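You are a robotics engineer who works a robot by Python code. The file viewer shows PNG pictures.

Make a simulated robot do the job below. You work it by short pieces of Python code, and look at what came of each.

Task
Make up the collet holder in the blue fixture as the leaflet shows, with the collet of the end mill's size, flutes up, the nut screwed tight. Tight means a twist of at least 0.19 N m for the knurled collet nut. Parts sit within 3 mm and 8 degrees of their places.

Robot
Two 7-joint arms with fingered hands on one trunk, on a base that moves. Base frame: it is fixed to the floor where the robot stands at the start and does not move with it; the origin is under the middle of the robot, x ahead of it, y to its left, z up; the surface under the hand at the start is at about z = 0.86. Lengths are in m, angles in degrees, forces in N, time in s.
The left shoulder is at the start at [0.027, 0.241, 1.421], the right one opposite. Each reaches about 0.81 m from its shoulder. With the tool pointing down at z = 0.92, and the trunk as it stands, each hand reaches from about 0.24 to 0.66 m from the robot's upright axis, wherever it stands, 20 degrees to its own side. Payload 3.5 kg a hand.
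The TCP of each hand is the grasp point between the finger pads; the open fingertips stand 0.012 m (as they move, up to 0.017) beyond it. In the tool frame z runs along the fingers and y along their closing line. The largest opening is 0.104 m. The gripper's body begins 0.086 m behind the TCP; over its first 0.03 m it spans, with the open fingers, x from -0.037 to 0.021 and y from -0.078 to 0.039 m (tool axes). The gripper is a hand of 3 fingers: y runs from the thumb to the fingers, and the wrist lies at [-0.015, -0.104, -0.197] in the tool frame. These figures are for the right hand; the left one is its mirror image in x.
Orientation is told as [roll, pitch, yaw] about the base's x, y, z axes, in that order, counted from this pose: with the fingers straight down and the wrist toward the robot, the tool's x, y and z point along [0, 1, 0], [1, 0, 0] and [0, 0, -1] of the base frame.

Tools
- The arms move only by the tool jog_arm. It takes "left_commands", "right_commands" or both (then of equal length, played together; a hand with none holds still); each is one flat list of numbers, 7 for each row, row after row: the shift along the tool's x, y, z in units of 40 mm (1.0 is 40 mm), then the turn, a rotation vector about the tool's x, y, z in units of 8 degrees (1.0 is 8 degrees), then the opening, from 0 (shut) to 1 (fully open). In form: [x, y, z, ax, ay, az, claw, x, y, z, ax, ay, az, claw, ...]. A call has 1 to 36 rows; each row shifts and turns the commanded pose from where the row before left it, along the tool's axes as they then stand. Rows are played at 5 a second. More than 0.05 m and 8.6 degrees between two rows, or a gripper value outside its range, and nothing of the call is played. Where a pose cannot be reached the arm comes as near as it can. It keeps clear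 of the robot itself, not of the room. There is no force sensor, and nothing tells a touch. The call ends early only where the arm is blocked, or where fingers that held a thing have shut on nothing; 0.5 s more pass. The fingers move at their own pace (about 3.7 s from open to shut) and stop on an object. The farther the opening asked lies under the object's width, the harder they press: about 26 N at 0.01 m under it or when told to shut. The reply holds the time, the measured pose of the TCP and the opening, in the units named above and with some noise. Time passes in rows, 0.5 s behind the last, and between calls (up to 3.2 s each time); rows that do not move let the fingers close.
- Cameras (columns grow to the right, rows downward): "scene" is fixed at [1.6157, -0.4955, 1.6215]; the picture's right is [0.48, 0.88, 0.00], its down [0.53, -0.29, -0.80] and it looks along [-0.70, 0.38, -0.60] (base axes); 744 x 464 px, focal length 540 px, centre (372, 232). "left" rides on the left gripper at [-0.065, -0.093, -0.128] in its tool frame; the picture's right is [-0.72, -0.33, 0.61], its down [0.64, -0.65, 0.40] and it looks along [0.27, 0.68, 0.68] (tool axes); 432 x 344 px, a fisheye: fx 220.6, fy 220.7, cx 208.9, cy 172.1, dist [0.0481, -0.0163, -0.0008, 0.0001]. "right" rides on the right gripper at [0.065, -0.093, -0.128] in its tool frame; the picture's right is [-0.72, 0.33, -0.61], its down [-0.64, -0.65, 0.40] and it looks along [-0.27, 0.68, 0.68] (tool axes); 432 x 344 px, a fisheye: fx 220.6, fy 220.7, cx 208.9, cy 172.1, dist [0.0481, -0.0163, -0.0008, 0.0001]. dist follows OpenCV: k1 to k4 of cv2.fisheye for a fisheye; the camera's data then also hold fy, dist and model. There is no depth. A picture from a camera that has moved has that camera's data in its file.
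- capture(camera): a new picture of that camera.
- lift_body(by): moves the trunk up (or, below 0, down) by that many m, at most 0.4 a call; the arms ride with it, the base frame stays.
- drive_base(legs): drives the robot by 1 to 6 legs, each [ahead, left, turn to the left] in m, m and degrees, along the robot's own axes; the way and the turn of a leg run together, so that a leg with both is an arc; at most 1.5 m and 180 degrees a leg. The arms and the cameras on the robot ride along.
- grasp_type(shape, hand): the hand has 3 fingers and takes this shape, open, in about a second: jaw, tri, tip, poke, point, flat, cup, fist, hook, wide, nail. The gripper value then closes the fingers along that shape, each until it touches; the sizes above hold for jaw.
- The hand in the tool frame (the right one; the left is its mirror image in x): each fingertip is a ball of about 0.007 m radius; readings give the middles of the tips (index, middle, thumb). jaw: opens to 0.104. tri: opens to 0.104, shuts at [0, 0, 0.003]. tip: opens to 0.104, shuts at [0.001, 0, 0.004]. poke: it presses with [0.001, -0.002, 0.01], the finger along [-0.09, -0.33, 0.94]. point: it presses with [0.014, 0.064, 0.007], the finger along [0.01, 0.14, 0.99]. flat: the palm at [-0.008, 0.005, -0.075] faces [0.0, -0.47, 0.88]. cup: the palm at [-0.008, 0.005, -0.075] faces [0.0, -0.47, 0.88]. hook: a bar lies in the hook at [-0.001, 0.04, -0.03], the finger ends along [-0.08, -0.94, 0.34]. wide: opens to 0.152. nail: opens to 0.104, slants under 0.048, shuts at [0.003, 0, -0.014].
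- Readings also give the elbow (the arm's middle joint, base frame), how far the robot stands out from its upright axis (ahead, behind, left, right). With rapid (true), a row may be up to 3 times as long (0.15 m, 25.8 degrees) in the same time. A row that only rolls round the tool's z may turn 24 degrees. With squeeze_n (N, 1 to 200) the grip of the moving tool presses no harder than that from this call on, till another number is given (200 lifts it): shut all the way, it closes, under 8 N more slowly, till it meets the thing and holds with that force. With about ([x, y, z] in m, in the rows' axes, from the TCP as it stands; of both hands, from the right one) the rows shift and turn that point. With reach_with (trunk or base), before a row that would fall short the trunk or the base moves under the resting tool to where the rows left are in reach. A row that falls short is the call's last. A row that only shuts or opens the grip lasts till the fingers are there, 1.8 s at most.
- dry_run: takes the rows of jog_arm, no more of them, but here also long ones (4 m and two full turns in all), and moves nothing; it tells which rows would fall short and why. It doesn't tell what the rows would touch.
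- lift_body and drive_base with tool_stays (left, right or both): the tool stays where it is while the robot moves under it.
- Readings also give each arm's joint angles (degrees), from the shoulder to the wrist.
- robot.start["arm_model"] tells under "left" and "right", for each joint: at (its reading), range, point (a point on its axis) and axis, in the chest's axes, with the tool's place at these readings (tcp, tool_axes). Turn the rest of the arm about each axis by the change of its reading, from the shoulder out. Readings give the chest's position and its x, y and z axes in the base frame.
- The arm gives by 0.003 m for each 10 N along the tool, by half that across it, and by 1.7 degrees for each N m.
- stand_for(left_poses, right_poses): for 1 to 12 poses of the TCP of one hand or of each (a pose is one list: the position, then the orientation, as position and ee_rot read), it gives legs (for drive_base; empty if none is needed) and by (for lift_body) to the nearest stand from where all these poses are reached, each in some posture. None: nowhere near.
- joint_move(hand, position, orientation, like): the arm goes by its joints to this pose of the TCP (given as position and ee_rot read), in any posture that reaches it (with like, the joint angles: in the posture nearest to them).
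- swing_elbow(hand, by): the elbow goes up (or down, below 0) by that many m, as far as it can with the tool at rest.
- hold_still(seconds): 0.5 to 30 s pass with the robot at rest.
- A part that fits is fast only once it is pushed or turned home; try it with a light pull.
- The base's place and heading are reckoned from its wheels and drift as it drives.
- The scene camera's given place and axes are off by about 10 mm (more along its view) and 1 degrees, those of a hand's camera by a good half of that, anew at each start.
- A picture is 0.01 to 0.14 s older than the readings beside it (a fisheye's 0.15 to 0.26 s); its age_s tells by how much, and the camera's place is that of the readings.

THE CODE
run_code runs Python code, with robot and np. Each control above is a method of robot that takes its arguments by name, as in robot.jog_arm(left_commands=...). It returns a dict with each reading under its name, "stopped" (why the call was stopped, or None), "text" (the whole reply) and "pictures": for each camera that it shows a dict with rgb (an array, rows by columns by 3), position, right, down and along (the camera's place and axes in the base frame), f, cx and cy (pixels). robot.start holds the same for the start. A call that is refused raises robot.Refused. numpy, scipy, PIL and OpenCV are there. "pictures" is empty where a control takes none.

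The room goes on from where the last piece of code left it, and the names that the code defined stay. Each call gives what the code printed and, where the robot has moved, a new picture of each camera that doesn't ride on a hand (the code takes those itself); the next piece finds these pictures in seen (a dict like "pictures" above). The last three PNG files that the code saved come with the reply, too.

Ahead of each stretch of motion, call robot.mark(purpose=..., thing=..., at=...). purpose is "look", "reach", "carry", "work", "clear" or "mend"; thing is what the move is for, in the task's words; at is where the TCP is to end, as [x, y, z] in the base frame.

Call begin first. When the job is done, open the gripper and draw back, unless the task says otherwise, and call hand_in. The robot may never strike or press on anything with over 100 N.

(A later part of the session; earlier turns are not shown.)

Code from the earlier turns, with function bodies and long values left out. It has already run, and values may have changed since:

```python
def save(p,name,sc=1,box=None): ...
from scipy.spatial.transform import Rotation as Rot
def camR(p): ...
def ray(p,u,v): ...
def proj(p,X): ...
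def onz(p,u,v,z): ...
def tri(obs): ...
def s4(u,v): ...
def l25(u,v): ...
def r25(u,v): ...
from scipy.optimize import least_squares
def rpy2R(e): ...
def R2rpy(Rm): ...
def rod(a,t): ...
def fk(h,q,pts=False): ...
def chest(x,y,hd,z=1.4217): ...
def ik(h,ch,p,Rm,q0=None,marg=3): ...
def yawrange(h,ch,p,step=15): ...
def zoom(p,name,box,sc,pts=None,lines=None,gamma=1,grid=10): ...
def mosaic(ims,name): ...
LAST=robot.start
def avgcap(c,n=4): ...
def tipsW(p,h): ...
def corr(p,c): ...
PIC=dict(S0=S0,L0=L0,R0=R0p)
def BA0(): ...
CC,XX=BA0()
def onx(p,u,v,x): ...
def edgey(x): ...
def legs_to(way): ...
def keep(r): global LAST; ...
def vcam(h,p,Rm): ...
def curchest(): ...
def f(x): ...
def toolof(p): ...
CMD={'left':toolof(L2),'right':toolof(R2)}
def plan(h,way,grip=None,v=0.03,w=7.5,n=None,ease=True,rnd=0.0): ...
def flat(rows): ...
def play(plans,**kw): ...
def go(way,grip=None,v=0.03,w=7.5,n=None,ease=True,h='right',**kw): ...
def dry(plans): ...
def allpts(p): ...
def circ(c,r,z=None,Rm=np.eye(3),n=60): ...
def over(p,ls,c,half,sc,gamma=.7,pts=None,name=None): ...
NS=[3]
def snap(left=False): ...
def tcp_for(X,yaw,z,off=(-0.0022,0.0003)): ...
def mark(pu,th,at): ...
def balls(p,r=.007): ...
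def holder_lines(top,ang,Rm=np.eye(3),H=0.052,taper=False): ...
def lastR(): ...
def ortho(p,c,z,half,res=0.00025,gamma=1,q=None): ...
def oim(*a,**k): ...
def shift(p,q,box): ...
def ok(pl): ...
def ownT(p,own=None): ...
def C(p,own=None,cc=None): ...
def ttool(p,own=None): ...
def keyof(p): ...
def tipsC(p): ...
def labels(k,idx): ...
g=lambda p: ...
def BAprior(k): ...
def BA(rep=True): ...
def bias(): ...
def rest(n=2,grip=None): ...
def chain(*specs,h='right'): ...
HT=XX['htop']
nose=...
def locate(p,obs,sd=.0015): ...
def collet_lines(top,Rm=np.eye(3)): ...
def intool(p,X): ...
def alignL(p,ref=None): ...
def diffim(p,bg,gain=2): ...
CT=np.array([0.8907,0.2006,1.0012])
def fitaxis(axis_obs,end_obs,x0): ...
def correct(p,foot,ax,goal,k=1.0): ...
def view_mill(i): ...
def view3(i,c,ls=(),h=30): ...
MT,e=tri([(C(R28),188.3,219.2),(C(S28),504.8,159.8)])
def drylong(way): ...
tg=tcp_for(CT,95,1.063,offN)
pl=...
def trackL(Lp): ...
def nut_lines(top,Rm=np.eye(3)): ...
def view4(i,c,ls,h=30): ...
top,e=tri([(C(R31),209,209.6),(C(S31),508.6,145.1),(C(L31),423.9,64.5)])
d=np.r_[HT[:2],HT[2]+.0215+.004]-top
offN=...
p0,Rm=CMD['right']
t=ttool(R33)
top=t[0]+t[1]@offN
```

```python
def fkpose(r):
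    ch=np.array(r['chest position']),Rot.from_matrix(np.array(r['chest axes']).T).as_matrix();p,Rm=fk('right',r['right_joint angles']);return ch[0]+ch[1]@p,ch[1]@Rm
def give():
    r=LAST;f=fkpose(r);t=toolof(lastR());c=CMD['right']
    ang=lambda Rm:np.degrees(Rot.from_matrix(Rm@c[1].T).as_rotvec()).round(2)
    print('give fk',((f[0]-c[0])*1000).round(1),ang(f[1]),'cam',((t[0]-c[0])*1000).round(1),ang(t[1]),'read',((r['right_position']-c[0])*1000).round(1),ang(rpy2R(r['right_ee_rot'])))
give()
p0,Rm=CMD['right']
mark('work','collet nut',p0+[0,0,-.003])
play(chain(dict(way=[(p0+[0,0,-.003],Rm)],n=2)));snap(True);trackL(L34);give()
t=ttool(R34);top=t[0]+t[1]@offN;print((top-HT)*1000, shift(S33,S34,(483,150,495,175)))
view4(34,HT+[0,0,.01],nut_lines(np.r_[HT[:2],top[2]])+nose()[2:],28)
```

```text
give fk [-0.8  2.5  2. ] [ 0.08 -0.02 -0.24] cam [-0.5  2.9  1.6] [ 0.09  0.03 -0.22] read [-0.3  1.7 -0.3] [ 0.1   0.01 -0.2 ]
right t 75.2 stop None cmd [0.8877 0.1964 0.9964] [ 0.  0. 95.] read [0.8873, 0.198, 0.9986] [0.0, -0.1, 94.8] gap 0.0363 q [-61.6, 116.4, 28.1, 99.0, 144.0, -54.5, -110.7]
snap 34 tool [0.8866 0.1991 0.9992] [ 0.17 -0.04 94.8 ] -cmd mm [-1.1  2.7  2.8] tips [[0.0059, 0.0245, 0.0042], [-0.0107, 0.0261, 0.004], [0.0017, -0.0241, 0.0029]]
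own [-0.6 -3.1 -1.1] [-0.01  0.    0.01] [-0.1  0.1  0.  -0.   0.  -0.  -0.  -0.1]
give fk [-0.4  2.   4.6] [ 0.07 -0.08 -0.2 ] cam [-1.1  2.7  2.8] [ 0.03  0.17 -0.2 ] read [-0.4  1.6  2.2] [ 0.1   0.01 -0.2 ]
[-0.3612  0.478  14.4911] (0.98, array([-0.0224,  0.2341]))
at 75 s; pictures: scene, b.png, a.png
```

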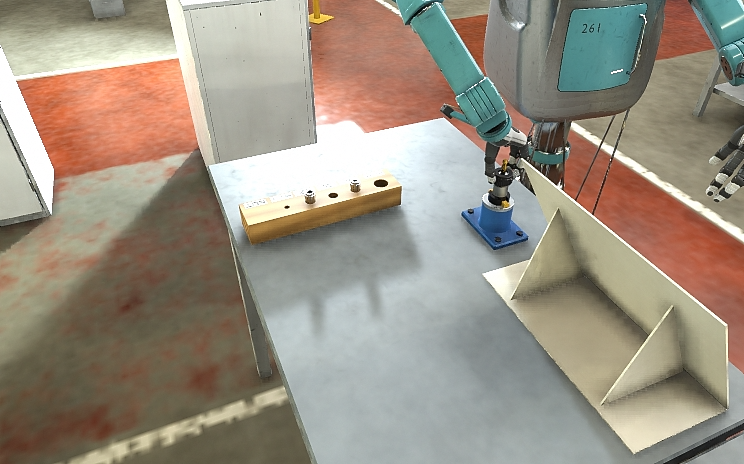

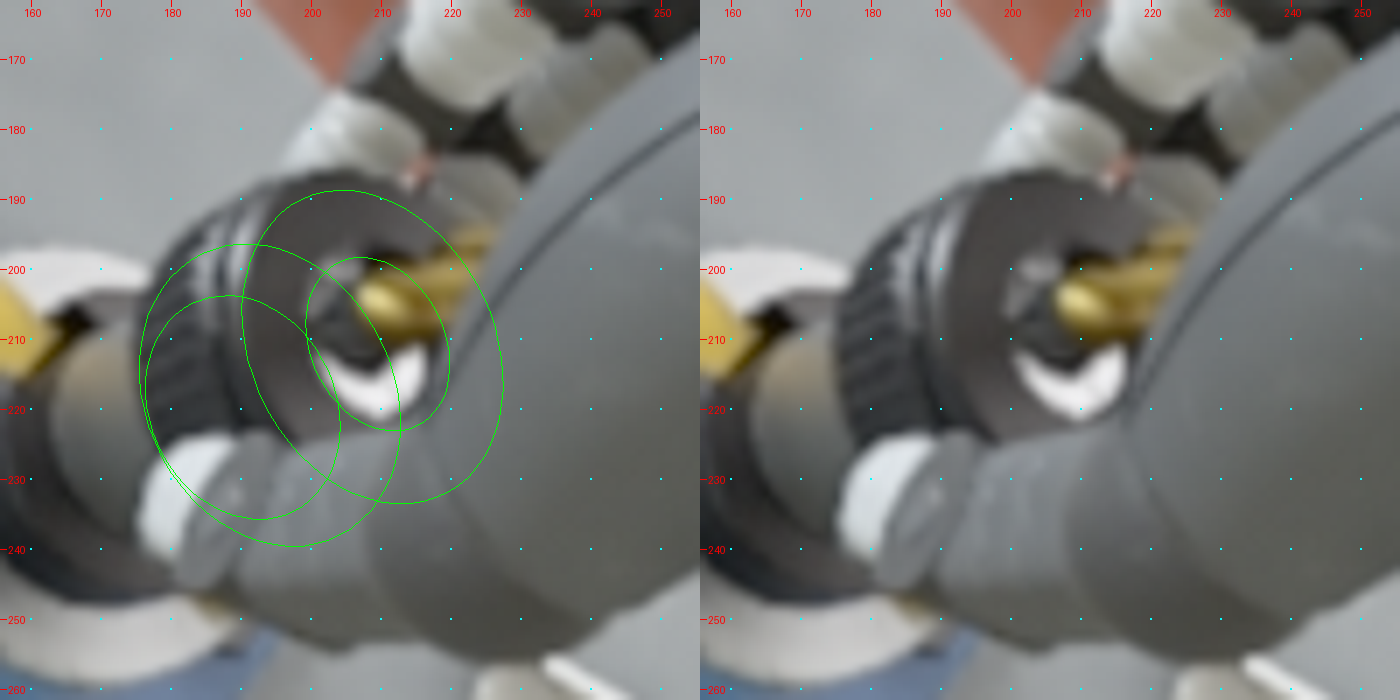

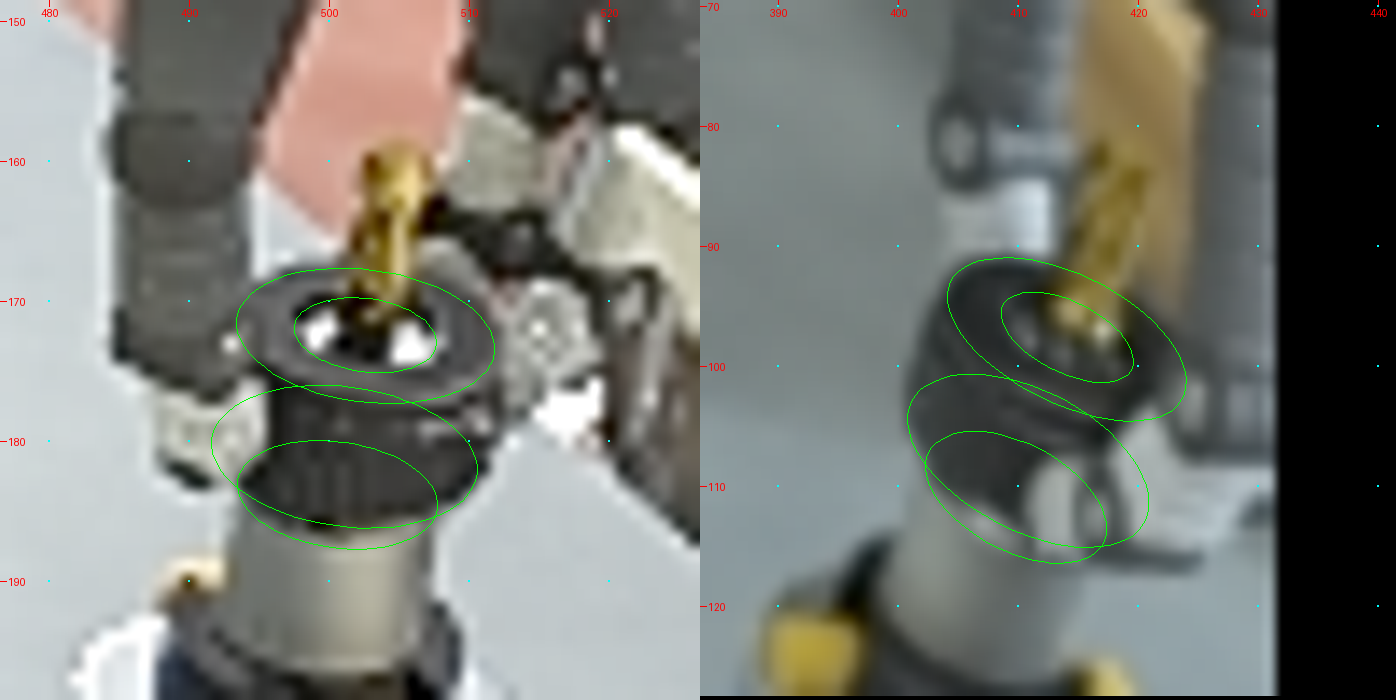

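```python
offN=np.array([-.003,.0025,-.0055])
def axis_cmd(y): return np.array([np.interp(y,[10,95],[.8907,.8905]),np.interp(y,[10,95],[.2005,.1992])])
def arc(y0,y1,z0,z1,off=None,step=5):
    off=offN if off is None else off
    n=max(1,int(abs(y1-y0)/step));return [(tcp_for(axis_cmd(y),y,z,off),[0,0,y]) for y,z in zip(np.linspace(y0,y1,n+1)[1:],np.linspace(z0,z1,n+1)[1:])]
print(tcp_for(axis_cmd(95),95,.9964,offN),CMD['right'][0])
pl=chain(dict(way=arc(95,10,.9964,.9964),w=8))
def report():
    snap(True);i=NS[0];trackL(PIC['L%d'%i]);give()
    print([l for l in LAST['text'].split('\n') if 'allow' in l])
    view4(i,HT+[0,0,.01],nut_lines(HT+[0,0,.015])+nose()[2:],28)
if ok(pl): play(pl);report()
```

```text
[0.8877 0.1964 0.9964] [0.8877 0.1964 0.9964]
right t 78.0 stop None cmd [0.8877 0.203  0.9964] [ 0.  0. 10.] read [0.8883, 0.2038, 0.9985] [-0.2, -0.3, 10.2] gap 0.0365 q [-38.3, 129.2, -14.3, 131.8, 151.2, 24.9, -46.0]
snap 35 tool [0.8889 0.2049 0.9996] [-0.1  -0.23 10.09] -cmd mm [1.2 1.8 3.2] tips [[0.0059, 0.0233, 0.0041], [-0.0112, 0.0256, 0.0027], [0.0004, -0.025, 0.0033]]
own [-0.8 -3.1 -1.1] [-0.01  0.    0.01] [-0.1  0.1  0.  -0.   0.  -0.  -0.  -0.1]
give fk [0.1 0.5 4.1] [-0.18 -0.31  0.25] cam [1.2 1.8 3.2] [-0.06 -0.25  0.09] read [0.6 0.8 2.1] [-0.14 -0.33  0.2 ]
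["right joints allow a turn about the tool's z of: [20.0, -210.0]"]
at 78 s; pictures: scene, b.png, a.png
```

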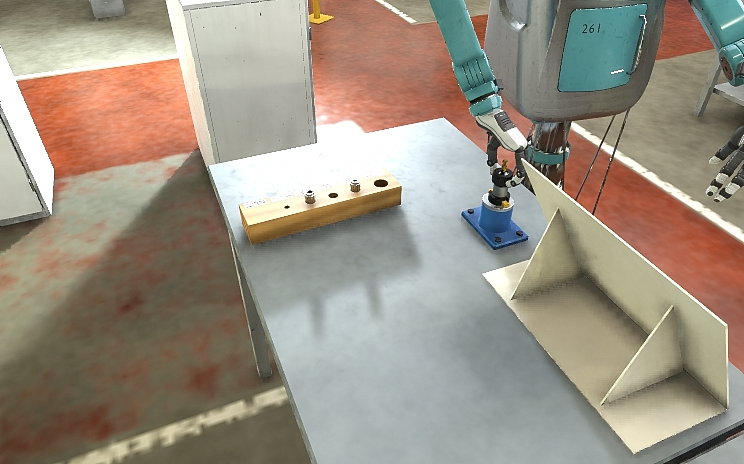

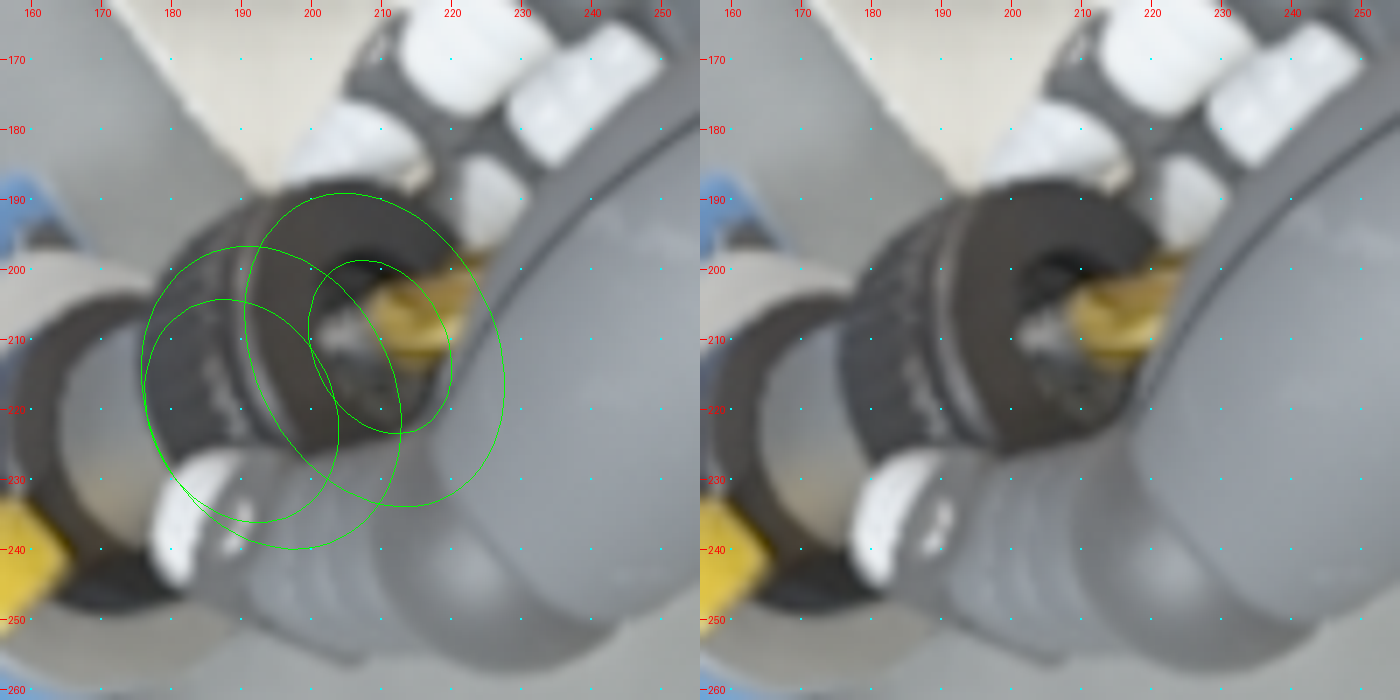

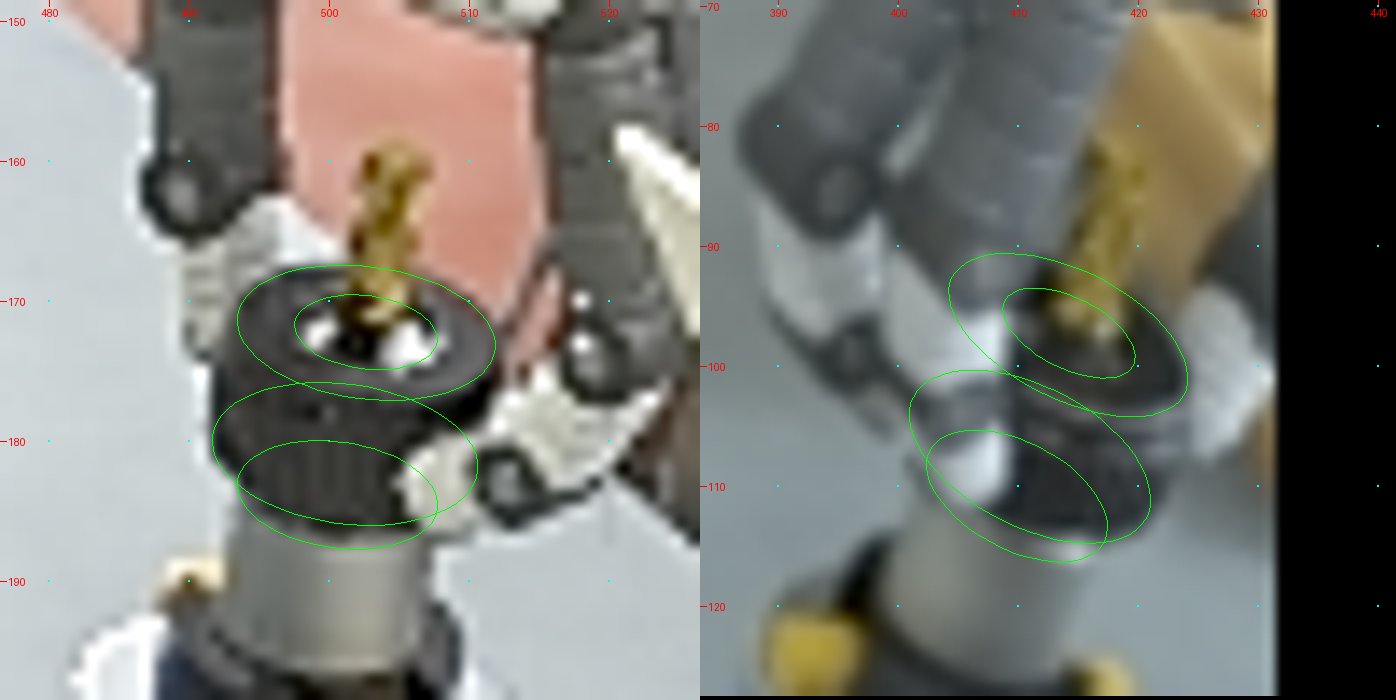

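```python
print(LAST['right_elbow'])
for y1 in(-10,-30,-60,-90):
    pl=chain(dict(way=arc(10,y1,.9964,.9962),w=8));print(y1,len(pl['right'][0]),robot.dry_run(right_commands=flat(pl['right'][0]))['text'])
ch=curchest()
def family(y,q0):
    out=[];q=np.array(q0,float);p=tcp_for(axis_cmd(y),y,.9964,offN);Rm=rpy2R([0,0,y]);pc=ch[1].T@(p-ch[0]);Rc=ch[1].T@Rm
    for ez in(1.10,1.15,1.2,1.25,1.3,1.35,1.4,1.45,1.5):
        def f(q):
            a,b,J=fk('right',q,True);return np.r_[(a-pc)*1000,Rot.from_matrix(b@Rc.T).as_rotvec()*200,((ch[0]+ch[1]@J[3])[2]-ez)*300]
        s=least_squares(f,q);q=s.x;print('  ',y,ez,q.round(),round(s.cost,1))
for y in(95,50,10,-40,-90): family(y,[-10,40,20,120,20+y*.8,-70,20-y])
```

```text
[0.6978, 0.0962, 1.4484]
-10 4 every row is in reach
right fingertips at the last pose, as now bent (base frame): [[0.912, 0.206, 0.992], [0.911, 0.189, 0.993], [0.863, 0.209, 0.993]]
-30 6 right hand would fall short: row 4, 5, 6 (row 4: joint 2, 5 at its end (1 is at the shoulder); short by 0.002 m and 4.0 degrees; another posture of the arm reaches the last pose; with reach_with the robot looks for a place from which the rows are in reach)
right fingertips at the last pose, as now bent (base frame): [[0.912, 0.198, 0.992], [0.905, 0.183, 0.993], [0.867, 0.218, 0.993]]
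-60 10 right hand would fall short: row 4, 5, 6, 7, 8, 9, 10 (row 4: joint 2, 5 at its end (1 is at the shoulder); short by 0.002 m and 4.0 degrees; another posture of the arm reaches the last pose; with reach_with the robot looks for a place from which the rows are in reach)
right fingertips at the last pose, as now bent (base frame): [[0.908, 0.187, 0.992], [0.894, 0.177, 0.993], [0.878, 0.227, 0.993]]
-90 14 right hand would fall short: row 4, 5, 6, 7, 8, 9, 10, 11, 12, 13, 14 (row 4: joint 2, 5 at its end (1 is at the shoulder); short by 0.002 m and 4.0 degrees; another posture of the arm reaches the last pose; with reach_with the robot looks for a place from which the rows are in reach)
right fingertips at the last pose, as now bent (base frame): [[0.898, 0.18, 0.992], [0.881, 0.178, 0.993], [0.892, 0.229, 0.993]]
   95 1.1 [  17.   35.    6.   98.   77. -120.  -89.] 0.0
   95 1.15 [  17.   51.   -9.   98.   91. -103.  -87.] 0.0
   95 1.2 [ 24.  62. -27.  98. 101. -90. -88.] 0.0
   95 1.25 [ 43.  71. -54.  98. 111. -79. -92.] 0.0
   95 1.3 [ 79.  74. -99.  98. 123. -68. -97.] 0.0
   95 1.35 [ 110.   68. -140.   98.  137.  -58. -106.] 0.0
   95 1.4 [ 124.   55. -166.   98.  159.  -50. -122.] 0.0
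   95 1.45 [ 124.   25. -194.   98.  211.  -53. -163.] 0.6
   95 1.5 [ 125.   25. -195.  100.  212.  -51. -164.] 114.7
   50 1.1 [ -3.  39.  16. 115.  74. -92. -51.] 0.0
   50 1.15 [ -7.  53.  10. 115.  82. -77. -48.] 0.0
   50 1.2 [-10.  65.   3. 115.  89. -64. -47.] 0.0
   50 1.25 [ -9.  76.  -5. 115.  96. -52. -48.] 0.0
   50 1.3 [ 19.  86. -41. 115. 105. -41. -51.] 0.0
   50 1.35 [ 137.   81. -168.  115.  119.  -29.  -59.] 0.0
   50 1.4 [ 142.   67. -182.  115.  151.  -19.  -85.] 0.0
   50 1.45 [ 137.   48. -192.  115.  222.  -21. -148.] 0.0
   50 1.5 [ 131.   30. -201.  116.  253.  -38. -170.] 45.1
   10 1.1 [-15.  37.  18. 131.  50. -77.  -9.] 0.0
   10 1.15 [-21.  51.  14. 131.  53. -66.   1.] 0.0
   10 1.2 [-25.  63.  11. 131.  53. -55.  10.] 0.0
   10 1.25 [-31.  74.  10. 131.  51. -45.  20.] 0.0
   10 1.3 [-47.  85.  20. 131.  47. -36.  32.] 0.0
   10 1.35 [-200.   83.  166.  131.   36.  -28.   51.] 0.0
   10 1.4 [-212.   69.  170.  131.   11.  -22.   83.] 0.0
   10 1.45 [-220.   51.  166.  131.  -29.  -25.  135.] 0.0
   10 1.5 [-228.   28.  159.  131.  -50.  -41.  170.] 28.7
   -40 1.1 [ -9.  41.  -5. 140.  10. -94.  55.] 0.0
   -40 1.15 [ -5.  55. -14. 140.  15. -91.  70.] 0.0
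   -40 1.2 [  4.  67. -28. 140.  18. -87.  83.] 0.0
   -40 1.25 [ 29.  76. -57. 140.  21. -83.  95.] 0.0
   -40 1.3 [  80.   77. -113.  140.   22.  -78.  107.] 0.0
   -40 1.35 [ 112.   68. -150.  140.   23.  -73.  120.] 0.0
   -40 1.4 [ 124.   54. -166.  140.   22.  -67.  135.] 0.0
   -40 1.45 [ 127.   34. -179.  140.   17.  -60.  159.] 0.0
   -40 1.5 [ 127.   13. -188.  140.    9.  -53.  184.] 40.6
   -90 1.1 [  17.   39.  -29.  129.    5. -130.  104.] 0.0
   -90 1.15 [  28.   50.  -46.  129.   23. -127.  123.] 0.0
   -90 1.2 [  45.   57.  -66.  129.   35. -120.  136.] 0.0
   -90 1.25 [  66.   59.  -90.  129.   45. -112.  146.] 0.0
   -90 1.3 [  87.   57. -114.  129.   52. -103.  155.] 0.0
   -90 1.35 [ 103.   50. -134.  129.   58.  -93.  162.] 0.0
   -90 1.4 [ 115.   39. -150.  129.   64.  -80.  169.] 0.0
   -90 1.45 [ 123.   22. -165.  129.   69.  -62.  178.] 0.0
   -90 1.5 [ 127.   -1. -179.  129.   72.  -38.  188.] 28.6
at 78 s; pictures: scene
```

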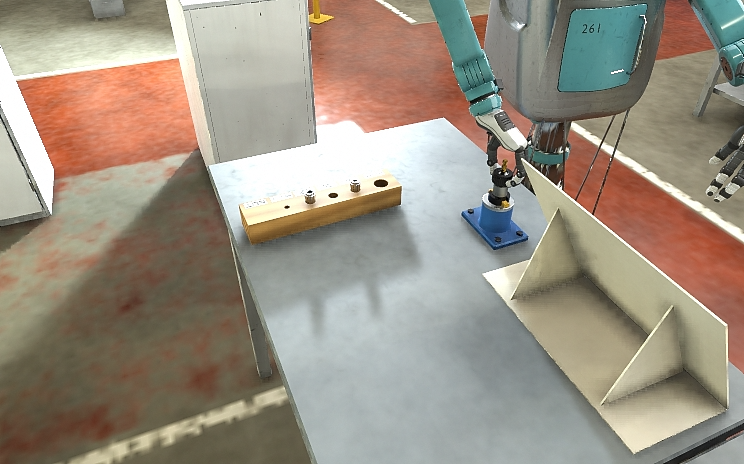

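```python
pl=chain(dict(way=arc(10,-8,.9964,.9964),w=8))
play(pl);give() if 0 else None
y=-8
pl=chain(dict(way=[(tcp_for(axis_cmd(y),y,.9985,(-.0025,.001)),[0,0,y])],grip=.52,n=3),dict(way=arc(-8,108,.9985,.9975,(-.0025,.001)),w=8.3))
if ok(pl): play(pl);report()
```

```text
right t 79.2 stop None cmd [0.8886 0.2038 0.9964] [ 0.  0. -8.] read [0.888, 0.205, 0.9986] [-0.2, -0.2, -8.0] gap 0.0362 q [-44.7, 139.0, -11.9, 137.1, 164.4, 42.3, -34.4]
right t 84.3 stop None cmd [0.8884 0.1975 0.9975] [  0.   0. 108.] read [0.888, 0.1978, 0.9984] [-0.4, 0.2, 108.0] gap 0.0537 q [-65.2, 120.6, 31.5, 95.6, 142.7, -61.2, -119.2]
snap 36 tool [0.8897 0.1972 0.9975] [ -0.11   0.23 107.89] -cmd mm [ 1.3 -0.3 -0. ] tips [[0.0063, 0.034, 0.0034], [-0.0109, 0.0351, 0.0038], [0.0, -0.0352, 0.0033]]
own [-0.8 -3.  -1. ] [-0.01 -0.    0.01] [-0.   0.1  0.  -0.   0.  -0.  -0.  -0.1]
give fk [-0.6  0.5  0.7] [-0.07 -0.33 -0.01] cam [ 1.3 -0.3 -0. ] [-0.18 -0.18 -0.11] read [-0.4  0.3  0.9] [-0.07 -0.44  0.  ]
["right joints allow a turn about the tool's z of: [120.0, -110.0]"]
at 84 s; pictures: scene, b.png, a.png
```

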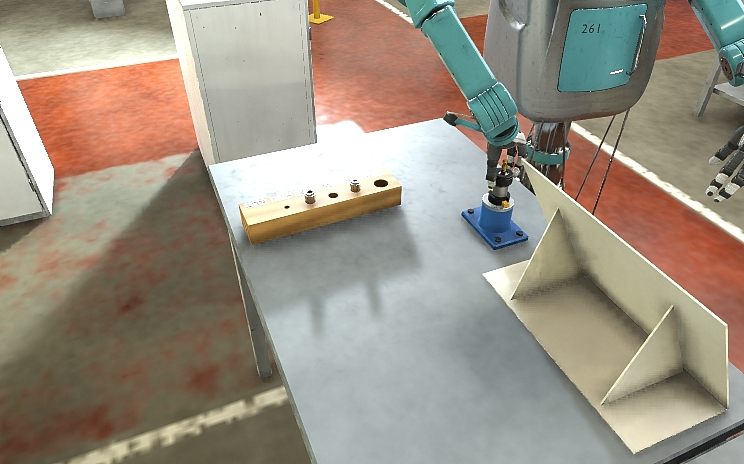

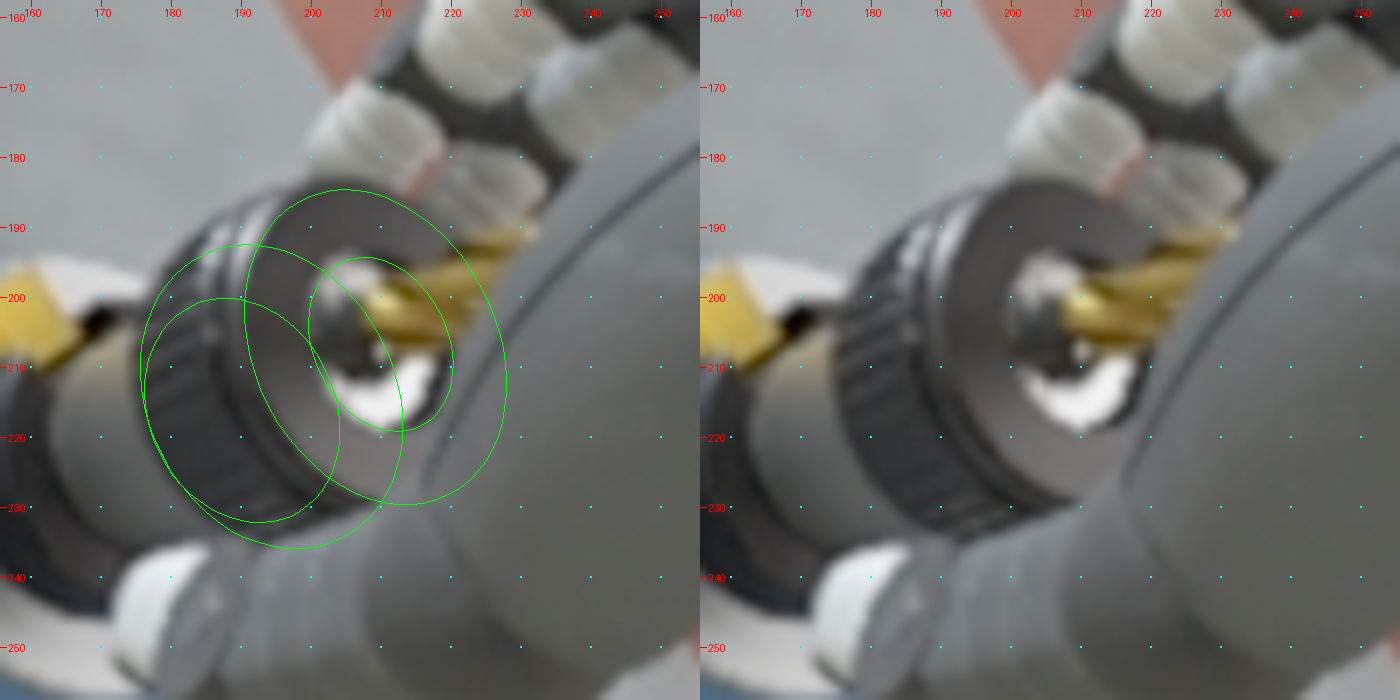

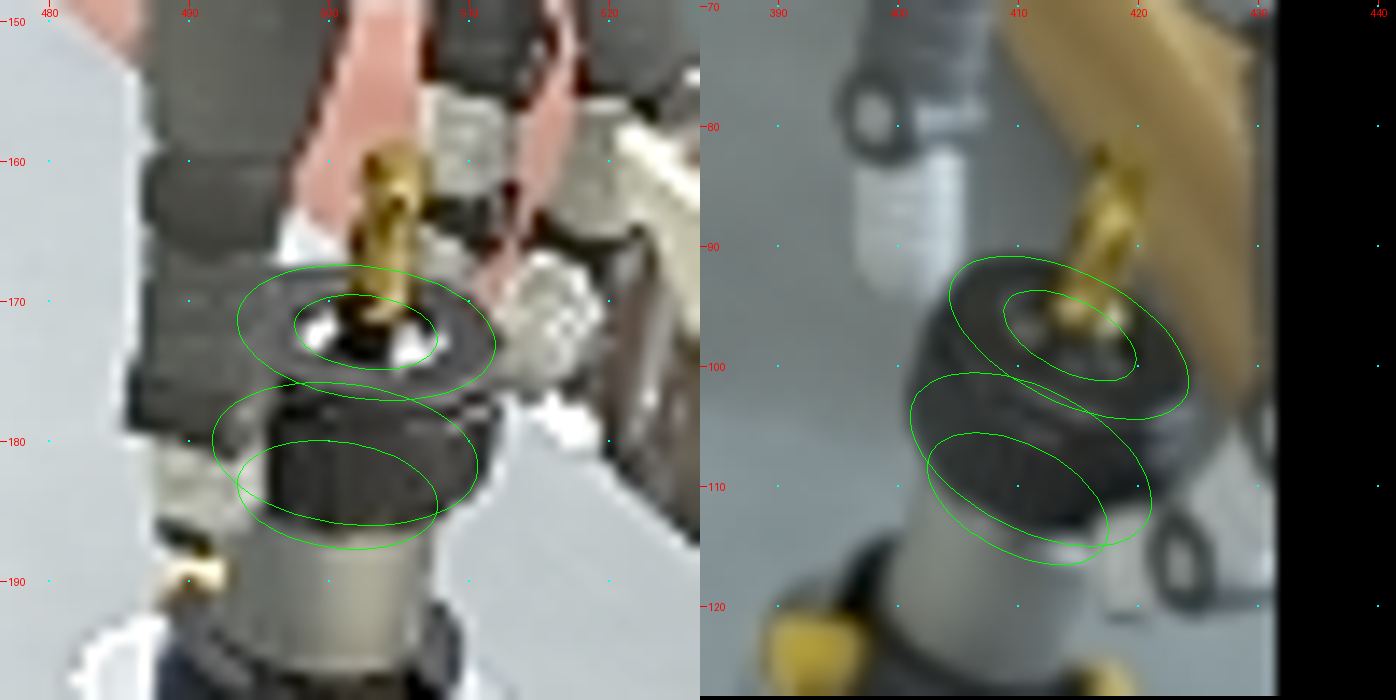

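```python
print(intool(R36,onz(C(R36),209.8,205.8,1.0045)),intool(R35,onz(C(R35),210.2,209.6,1.0045)))
def edge(p,cols=(501,504),rows=(183,192)):
    a=p['rgbf'][rows[0]:rows[1],cols[0]:cols[1]].mean((1,2));lo=a[:2].mean();hi=a[-2:].mean()
    return round(rows[1]-.5-np.sum((a-lo)/(hi-lo)),2)
print([edge(PIC['S%d'%i]) for i in(33,34,35,36)])
offG=np.array([-.0025,.0015,0])
def axis_cmd(y): return np.array([np.interp(y,[10,95,108],[.8908,.8903,.8896]),np.interp(y,[10,95,108],[.2005,.1996,.2002])])
def stroke(z0,z1,y0=108,y1=-5,sq=16):
    pl=chain(dict(way=[(tcp_for(axis_cmd(y0),y0,z0,offG),[0,0,y0])],grip=.25,n=1),rest(3),dict(way=arc(y0,y0-15,z0,z1,offG)+arc(y0-15,y1,z1,z1-.0003,offG),w=8))
    if ok(pl):
        play(pl,squeeze_n=sq);report();print('edge',edge(PIC['S%d'%NS[0]]))
def unwind(z,y0=-5,y1=108):
    pl=chain(dict(way=[(tcp_for(axis_cmd(y0),y0,z,offG),[0,0,y0])],grip=.52,n=3),dict(way=arc(y0,y1,z,z,offG),w=8.3))
    if ok(pl): play(pl);return True
stroke(.9975,.9963)
```

```text
[-0.0016  0.0035 -0.0071] [-0.0043  0.0024 -0.0049]
[np.float64(186.78), np.float64(186.73), np.float64(187.0), np.float64(186.69)]
right t 89.6 stop None cmd [0.8895 0.2031 0.996 ] [ 0.  0. -5.] read [0.8889, 0.2028, 0.9964] [-0.2, 0.0, -4.8] gap 0.0355 q [-43.4, 135.9, -11.9, 135.9, 163.3, 38.6, -38.8]
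snap 37 tool [0.8891 0.2033 0.9963] [-0.03  0.04 -4.77] -cmd mm [-0.4  0.2  0.3] tips [[0.0069, 0.024, 0.0045], [-0.0113, 0.0261, 0.0039], [-0.0003, -0.0255, 0.0029]]
own [-0.8 -3.2 -1.2] [-0.01  0.    0.01] [-0.   0.1  0.  -0.   0.  -0.  -0.  -0.1]
give fk [-1.2  1.4  2.1] [-0.15  0.    0.18] cam [-0.4  0.2  0.3] [-0.03  0.04  0.23] read [-0.6 -0.3  0.4] [-0.2   0.02  0.2 ]
["right joints allow a turn about the tool's z of: [0.0, -230.0]"]
edge 187.86
at 90 s; pictures: scene, b.png, a.png
```

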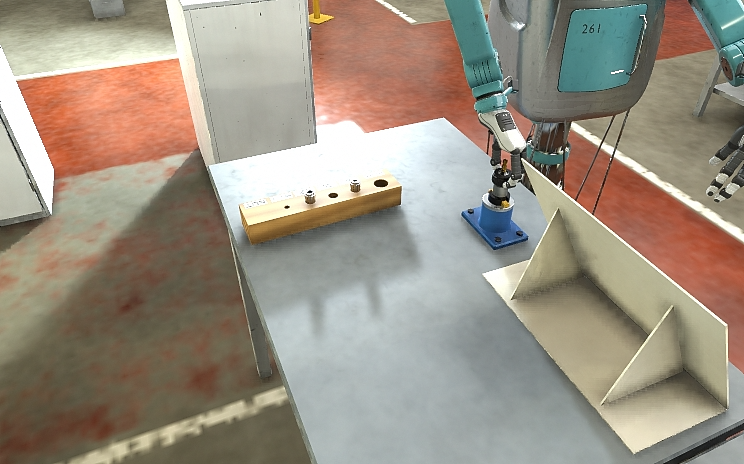

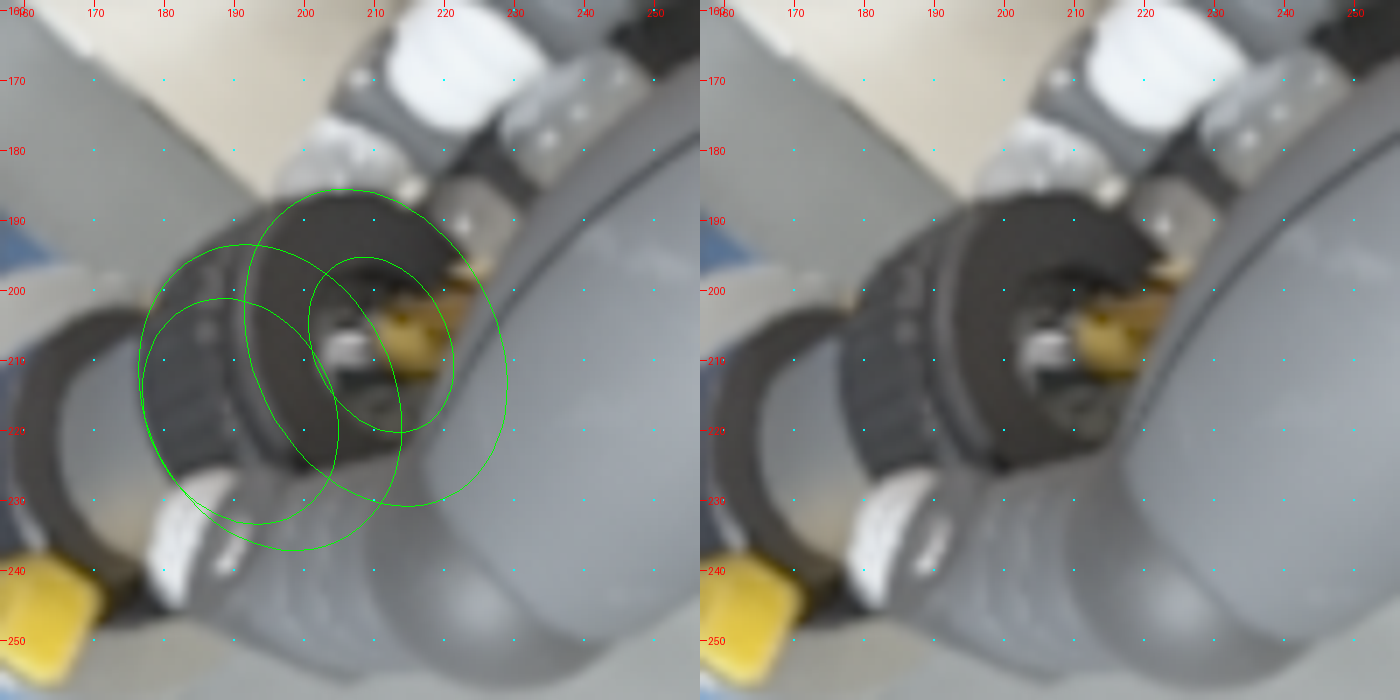

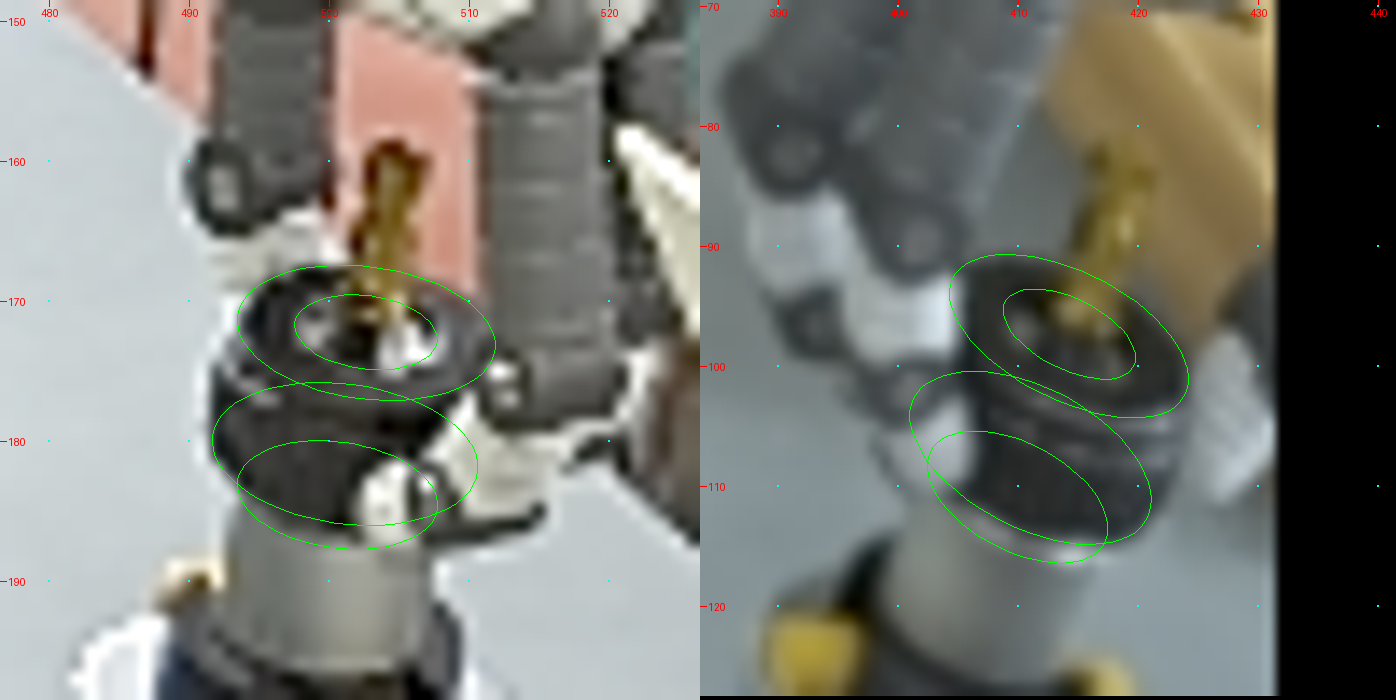

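```python
FREE=[36]
def free():
    snap(True);i=NS[0];trackL(PIC['L%d'%i]);FREE.append(i);print('edges',[edge(PIC['S%d'%k],(499,504)) for k in FREE])
    mosaic([zoom(PIC['L%d'%k],None,(396,78,430,128),8,gamma=.7,grid=5) for k in FREE[-6:]],'c.png')
if unwind(.997):
    free();stroke(.997,.9955)
```

```text
right t 94.5 stop None cmd [0.8877 0.198  0.997 ] [  0.   0. 108.] read [0.8881, 0.1978, 0.9953] [-0.1, 0.0, 108.1] gap 0.0535 q [-66.7, 119.2, 34.0, 95.9, 140.6, -62.0, -117.7]
snap 38 tool [0.8881 0.1993 0.9964] [  0.03   0.12 108.02] -cmd mm [ 0.4  1.3 -0.6] tips [[0.0061, 0.0342, 0.0045], [-0.0108, 0.0342, 0.0045], [0.0003, -0.0349, 0.0024]]
own [-0.8 -2.9 -1. ] [-0.01 -0.    0.01] [-0.   0.1  0.  -0.   0.  -0.  -0.  -0.1]
edges [np.float64(186.76), np.float64(186.83)]
right t 99.6 stop None cmd [0.8895 0.2031 0.9952] [ 0.  0. -5.] read [0.8878, 0.203, 0.9959] [-0.2, 0.0, -5.1] gap 0.0357 q [-45.1, 139.9, -13.1, 135.7, 159.5, 40.3, -32.0]
snap 39 tool [0.8874 0.2019 0.9949] [ 0.01  0.06 -5.05] -cmd mm [-2.1 -1.2 -0.3] tips [[0.0065, 0.0247, 0.0037], [-0.011, 0.0262, 0.004], [-0.0004, -0.0248, 0.0038]]
own [-0.6 -3.  -1.2] [-0.01 -0.    0.01] [-0.   0.1  0.  -0.   0.  -0.  -0.  -0. ]
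give fk [-0.4  0.2  1.4] [-0.16  0.04 -0.04] cam [-2.1 -1.2 -0.3] [ 0.02  0.05 -0.05] read [-1.7 -0.1  0.7] [-0.2   0.02 -0.1 ]
["right joints allow a turn about the tool's z of: [0.0, -230.0]"]
edge 184.32
at 100 s; pictures: scene, c.png, b.png, a.png
```

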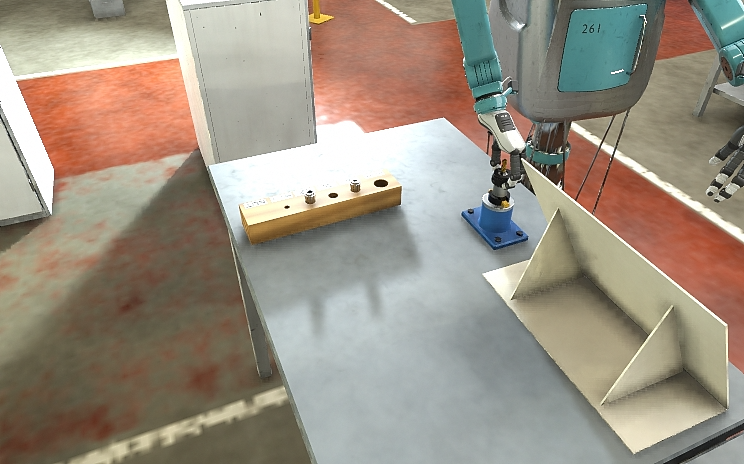

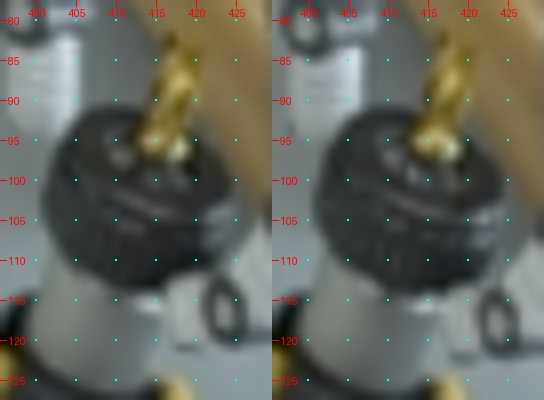

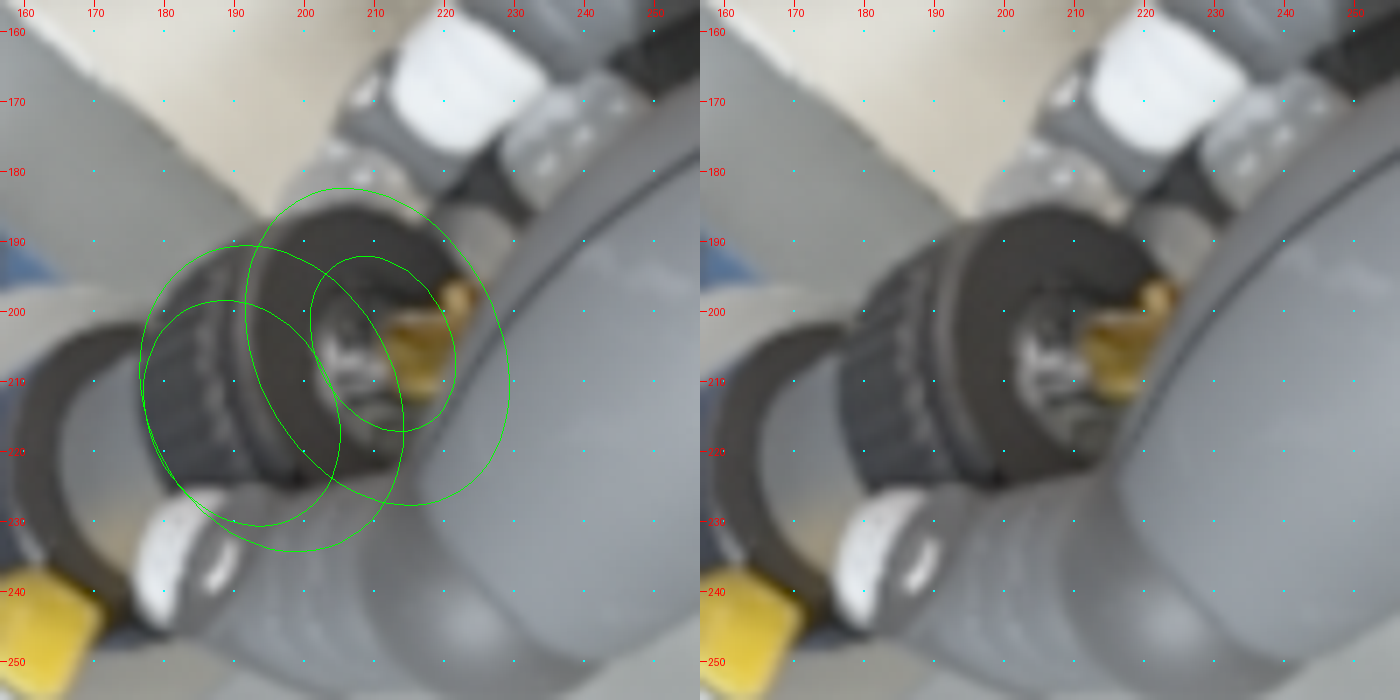

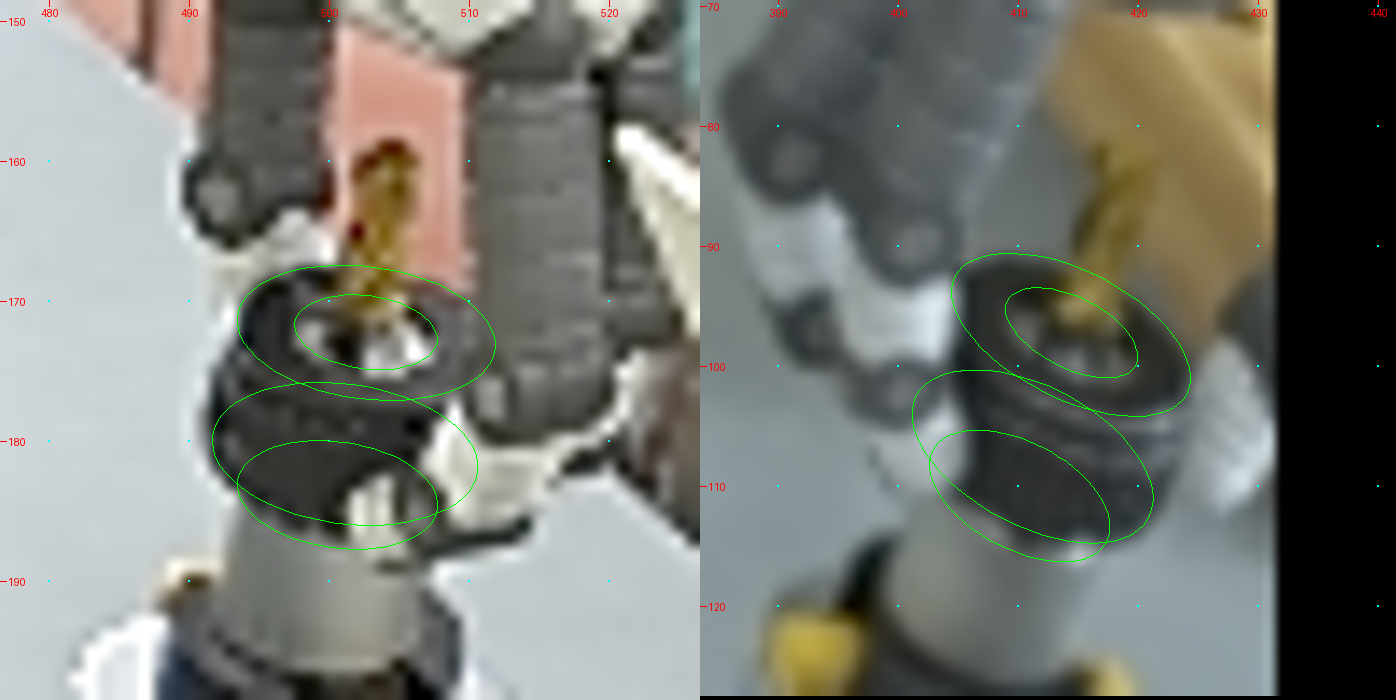

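```python
if unwind(.9972):
    free();stroke(.9972,.9957)
```

```text
right t 104.7 stop None cmd [0.8877 0.198  0.9972] [  0.   0. 108.] read [0.8857, 0.1982, 0.9965] [-0.1, 0.1, 108.3] gap 0.0529 q [-66.6, 120.3, 32.7, 95.4, 141.9, -61.4, -119.1]
snap 40 tool [0.8867 0.1979 0.9954] [  0.13   0.2  108.38] -cmd mm [-0.9 -0.1 -1.8] tips [[0.0057, 0.0346, 0.0037], [-0.0109, 0.0341, 0.0043], [0.0004, -0.0352, 0.0028]]
own [-0.8 -2.9 -0.9] [-0.01 -0.    0.01] [-0.   0.1  0.  -0.   0.  -0.  -0.  -0.1]
edges [np.float64(186.76), np.float64(186.83), np.float64(186.75)]
right t 109.8 stop None cmd [0.8895 0.2031 0.9954] [ 0.  0. -5.] read [0.8884, 0.203, 0.9953] [-0.1, 0.1, -4.5] gap 0.0367 q [-43.9, 135.1, -11.4, 135.6, 163.7, 38.5, -40.0]
snap 41 tool [0.8891 0.2043 0.9951] [-0.01  0.11 -4.56] -cmd mm [-0.4  1.2 -0.3] tips [[0.0058, 0.0254, 0.0045], [-0.0115, 0.0255, 0.0046], [0.0001, -0.0262, 0.003]]
own [-0.9 -3.  -1.1] [-0.01  0.    0.01] [-0.   0.1  0.  -0.   0.  -0.  -0.  -0.1]
give fk [-0.9  0.8 -0.8] [-0.16  0.08  0.38] cam [-0.4  1.2 -0.3] [-0.    0.11  0.44] read [-1.1 -0.1 -0.1] [-0.09  0.11  0.5 ]
["right joints allow a turn about the tool's z of: [0.0, -230.0]"]
edge 184.88
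at 110 s; pictures: scene, c.png, b.png, a.png
```

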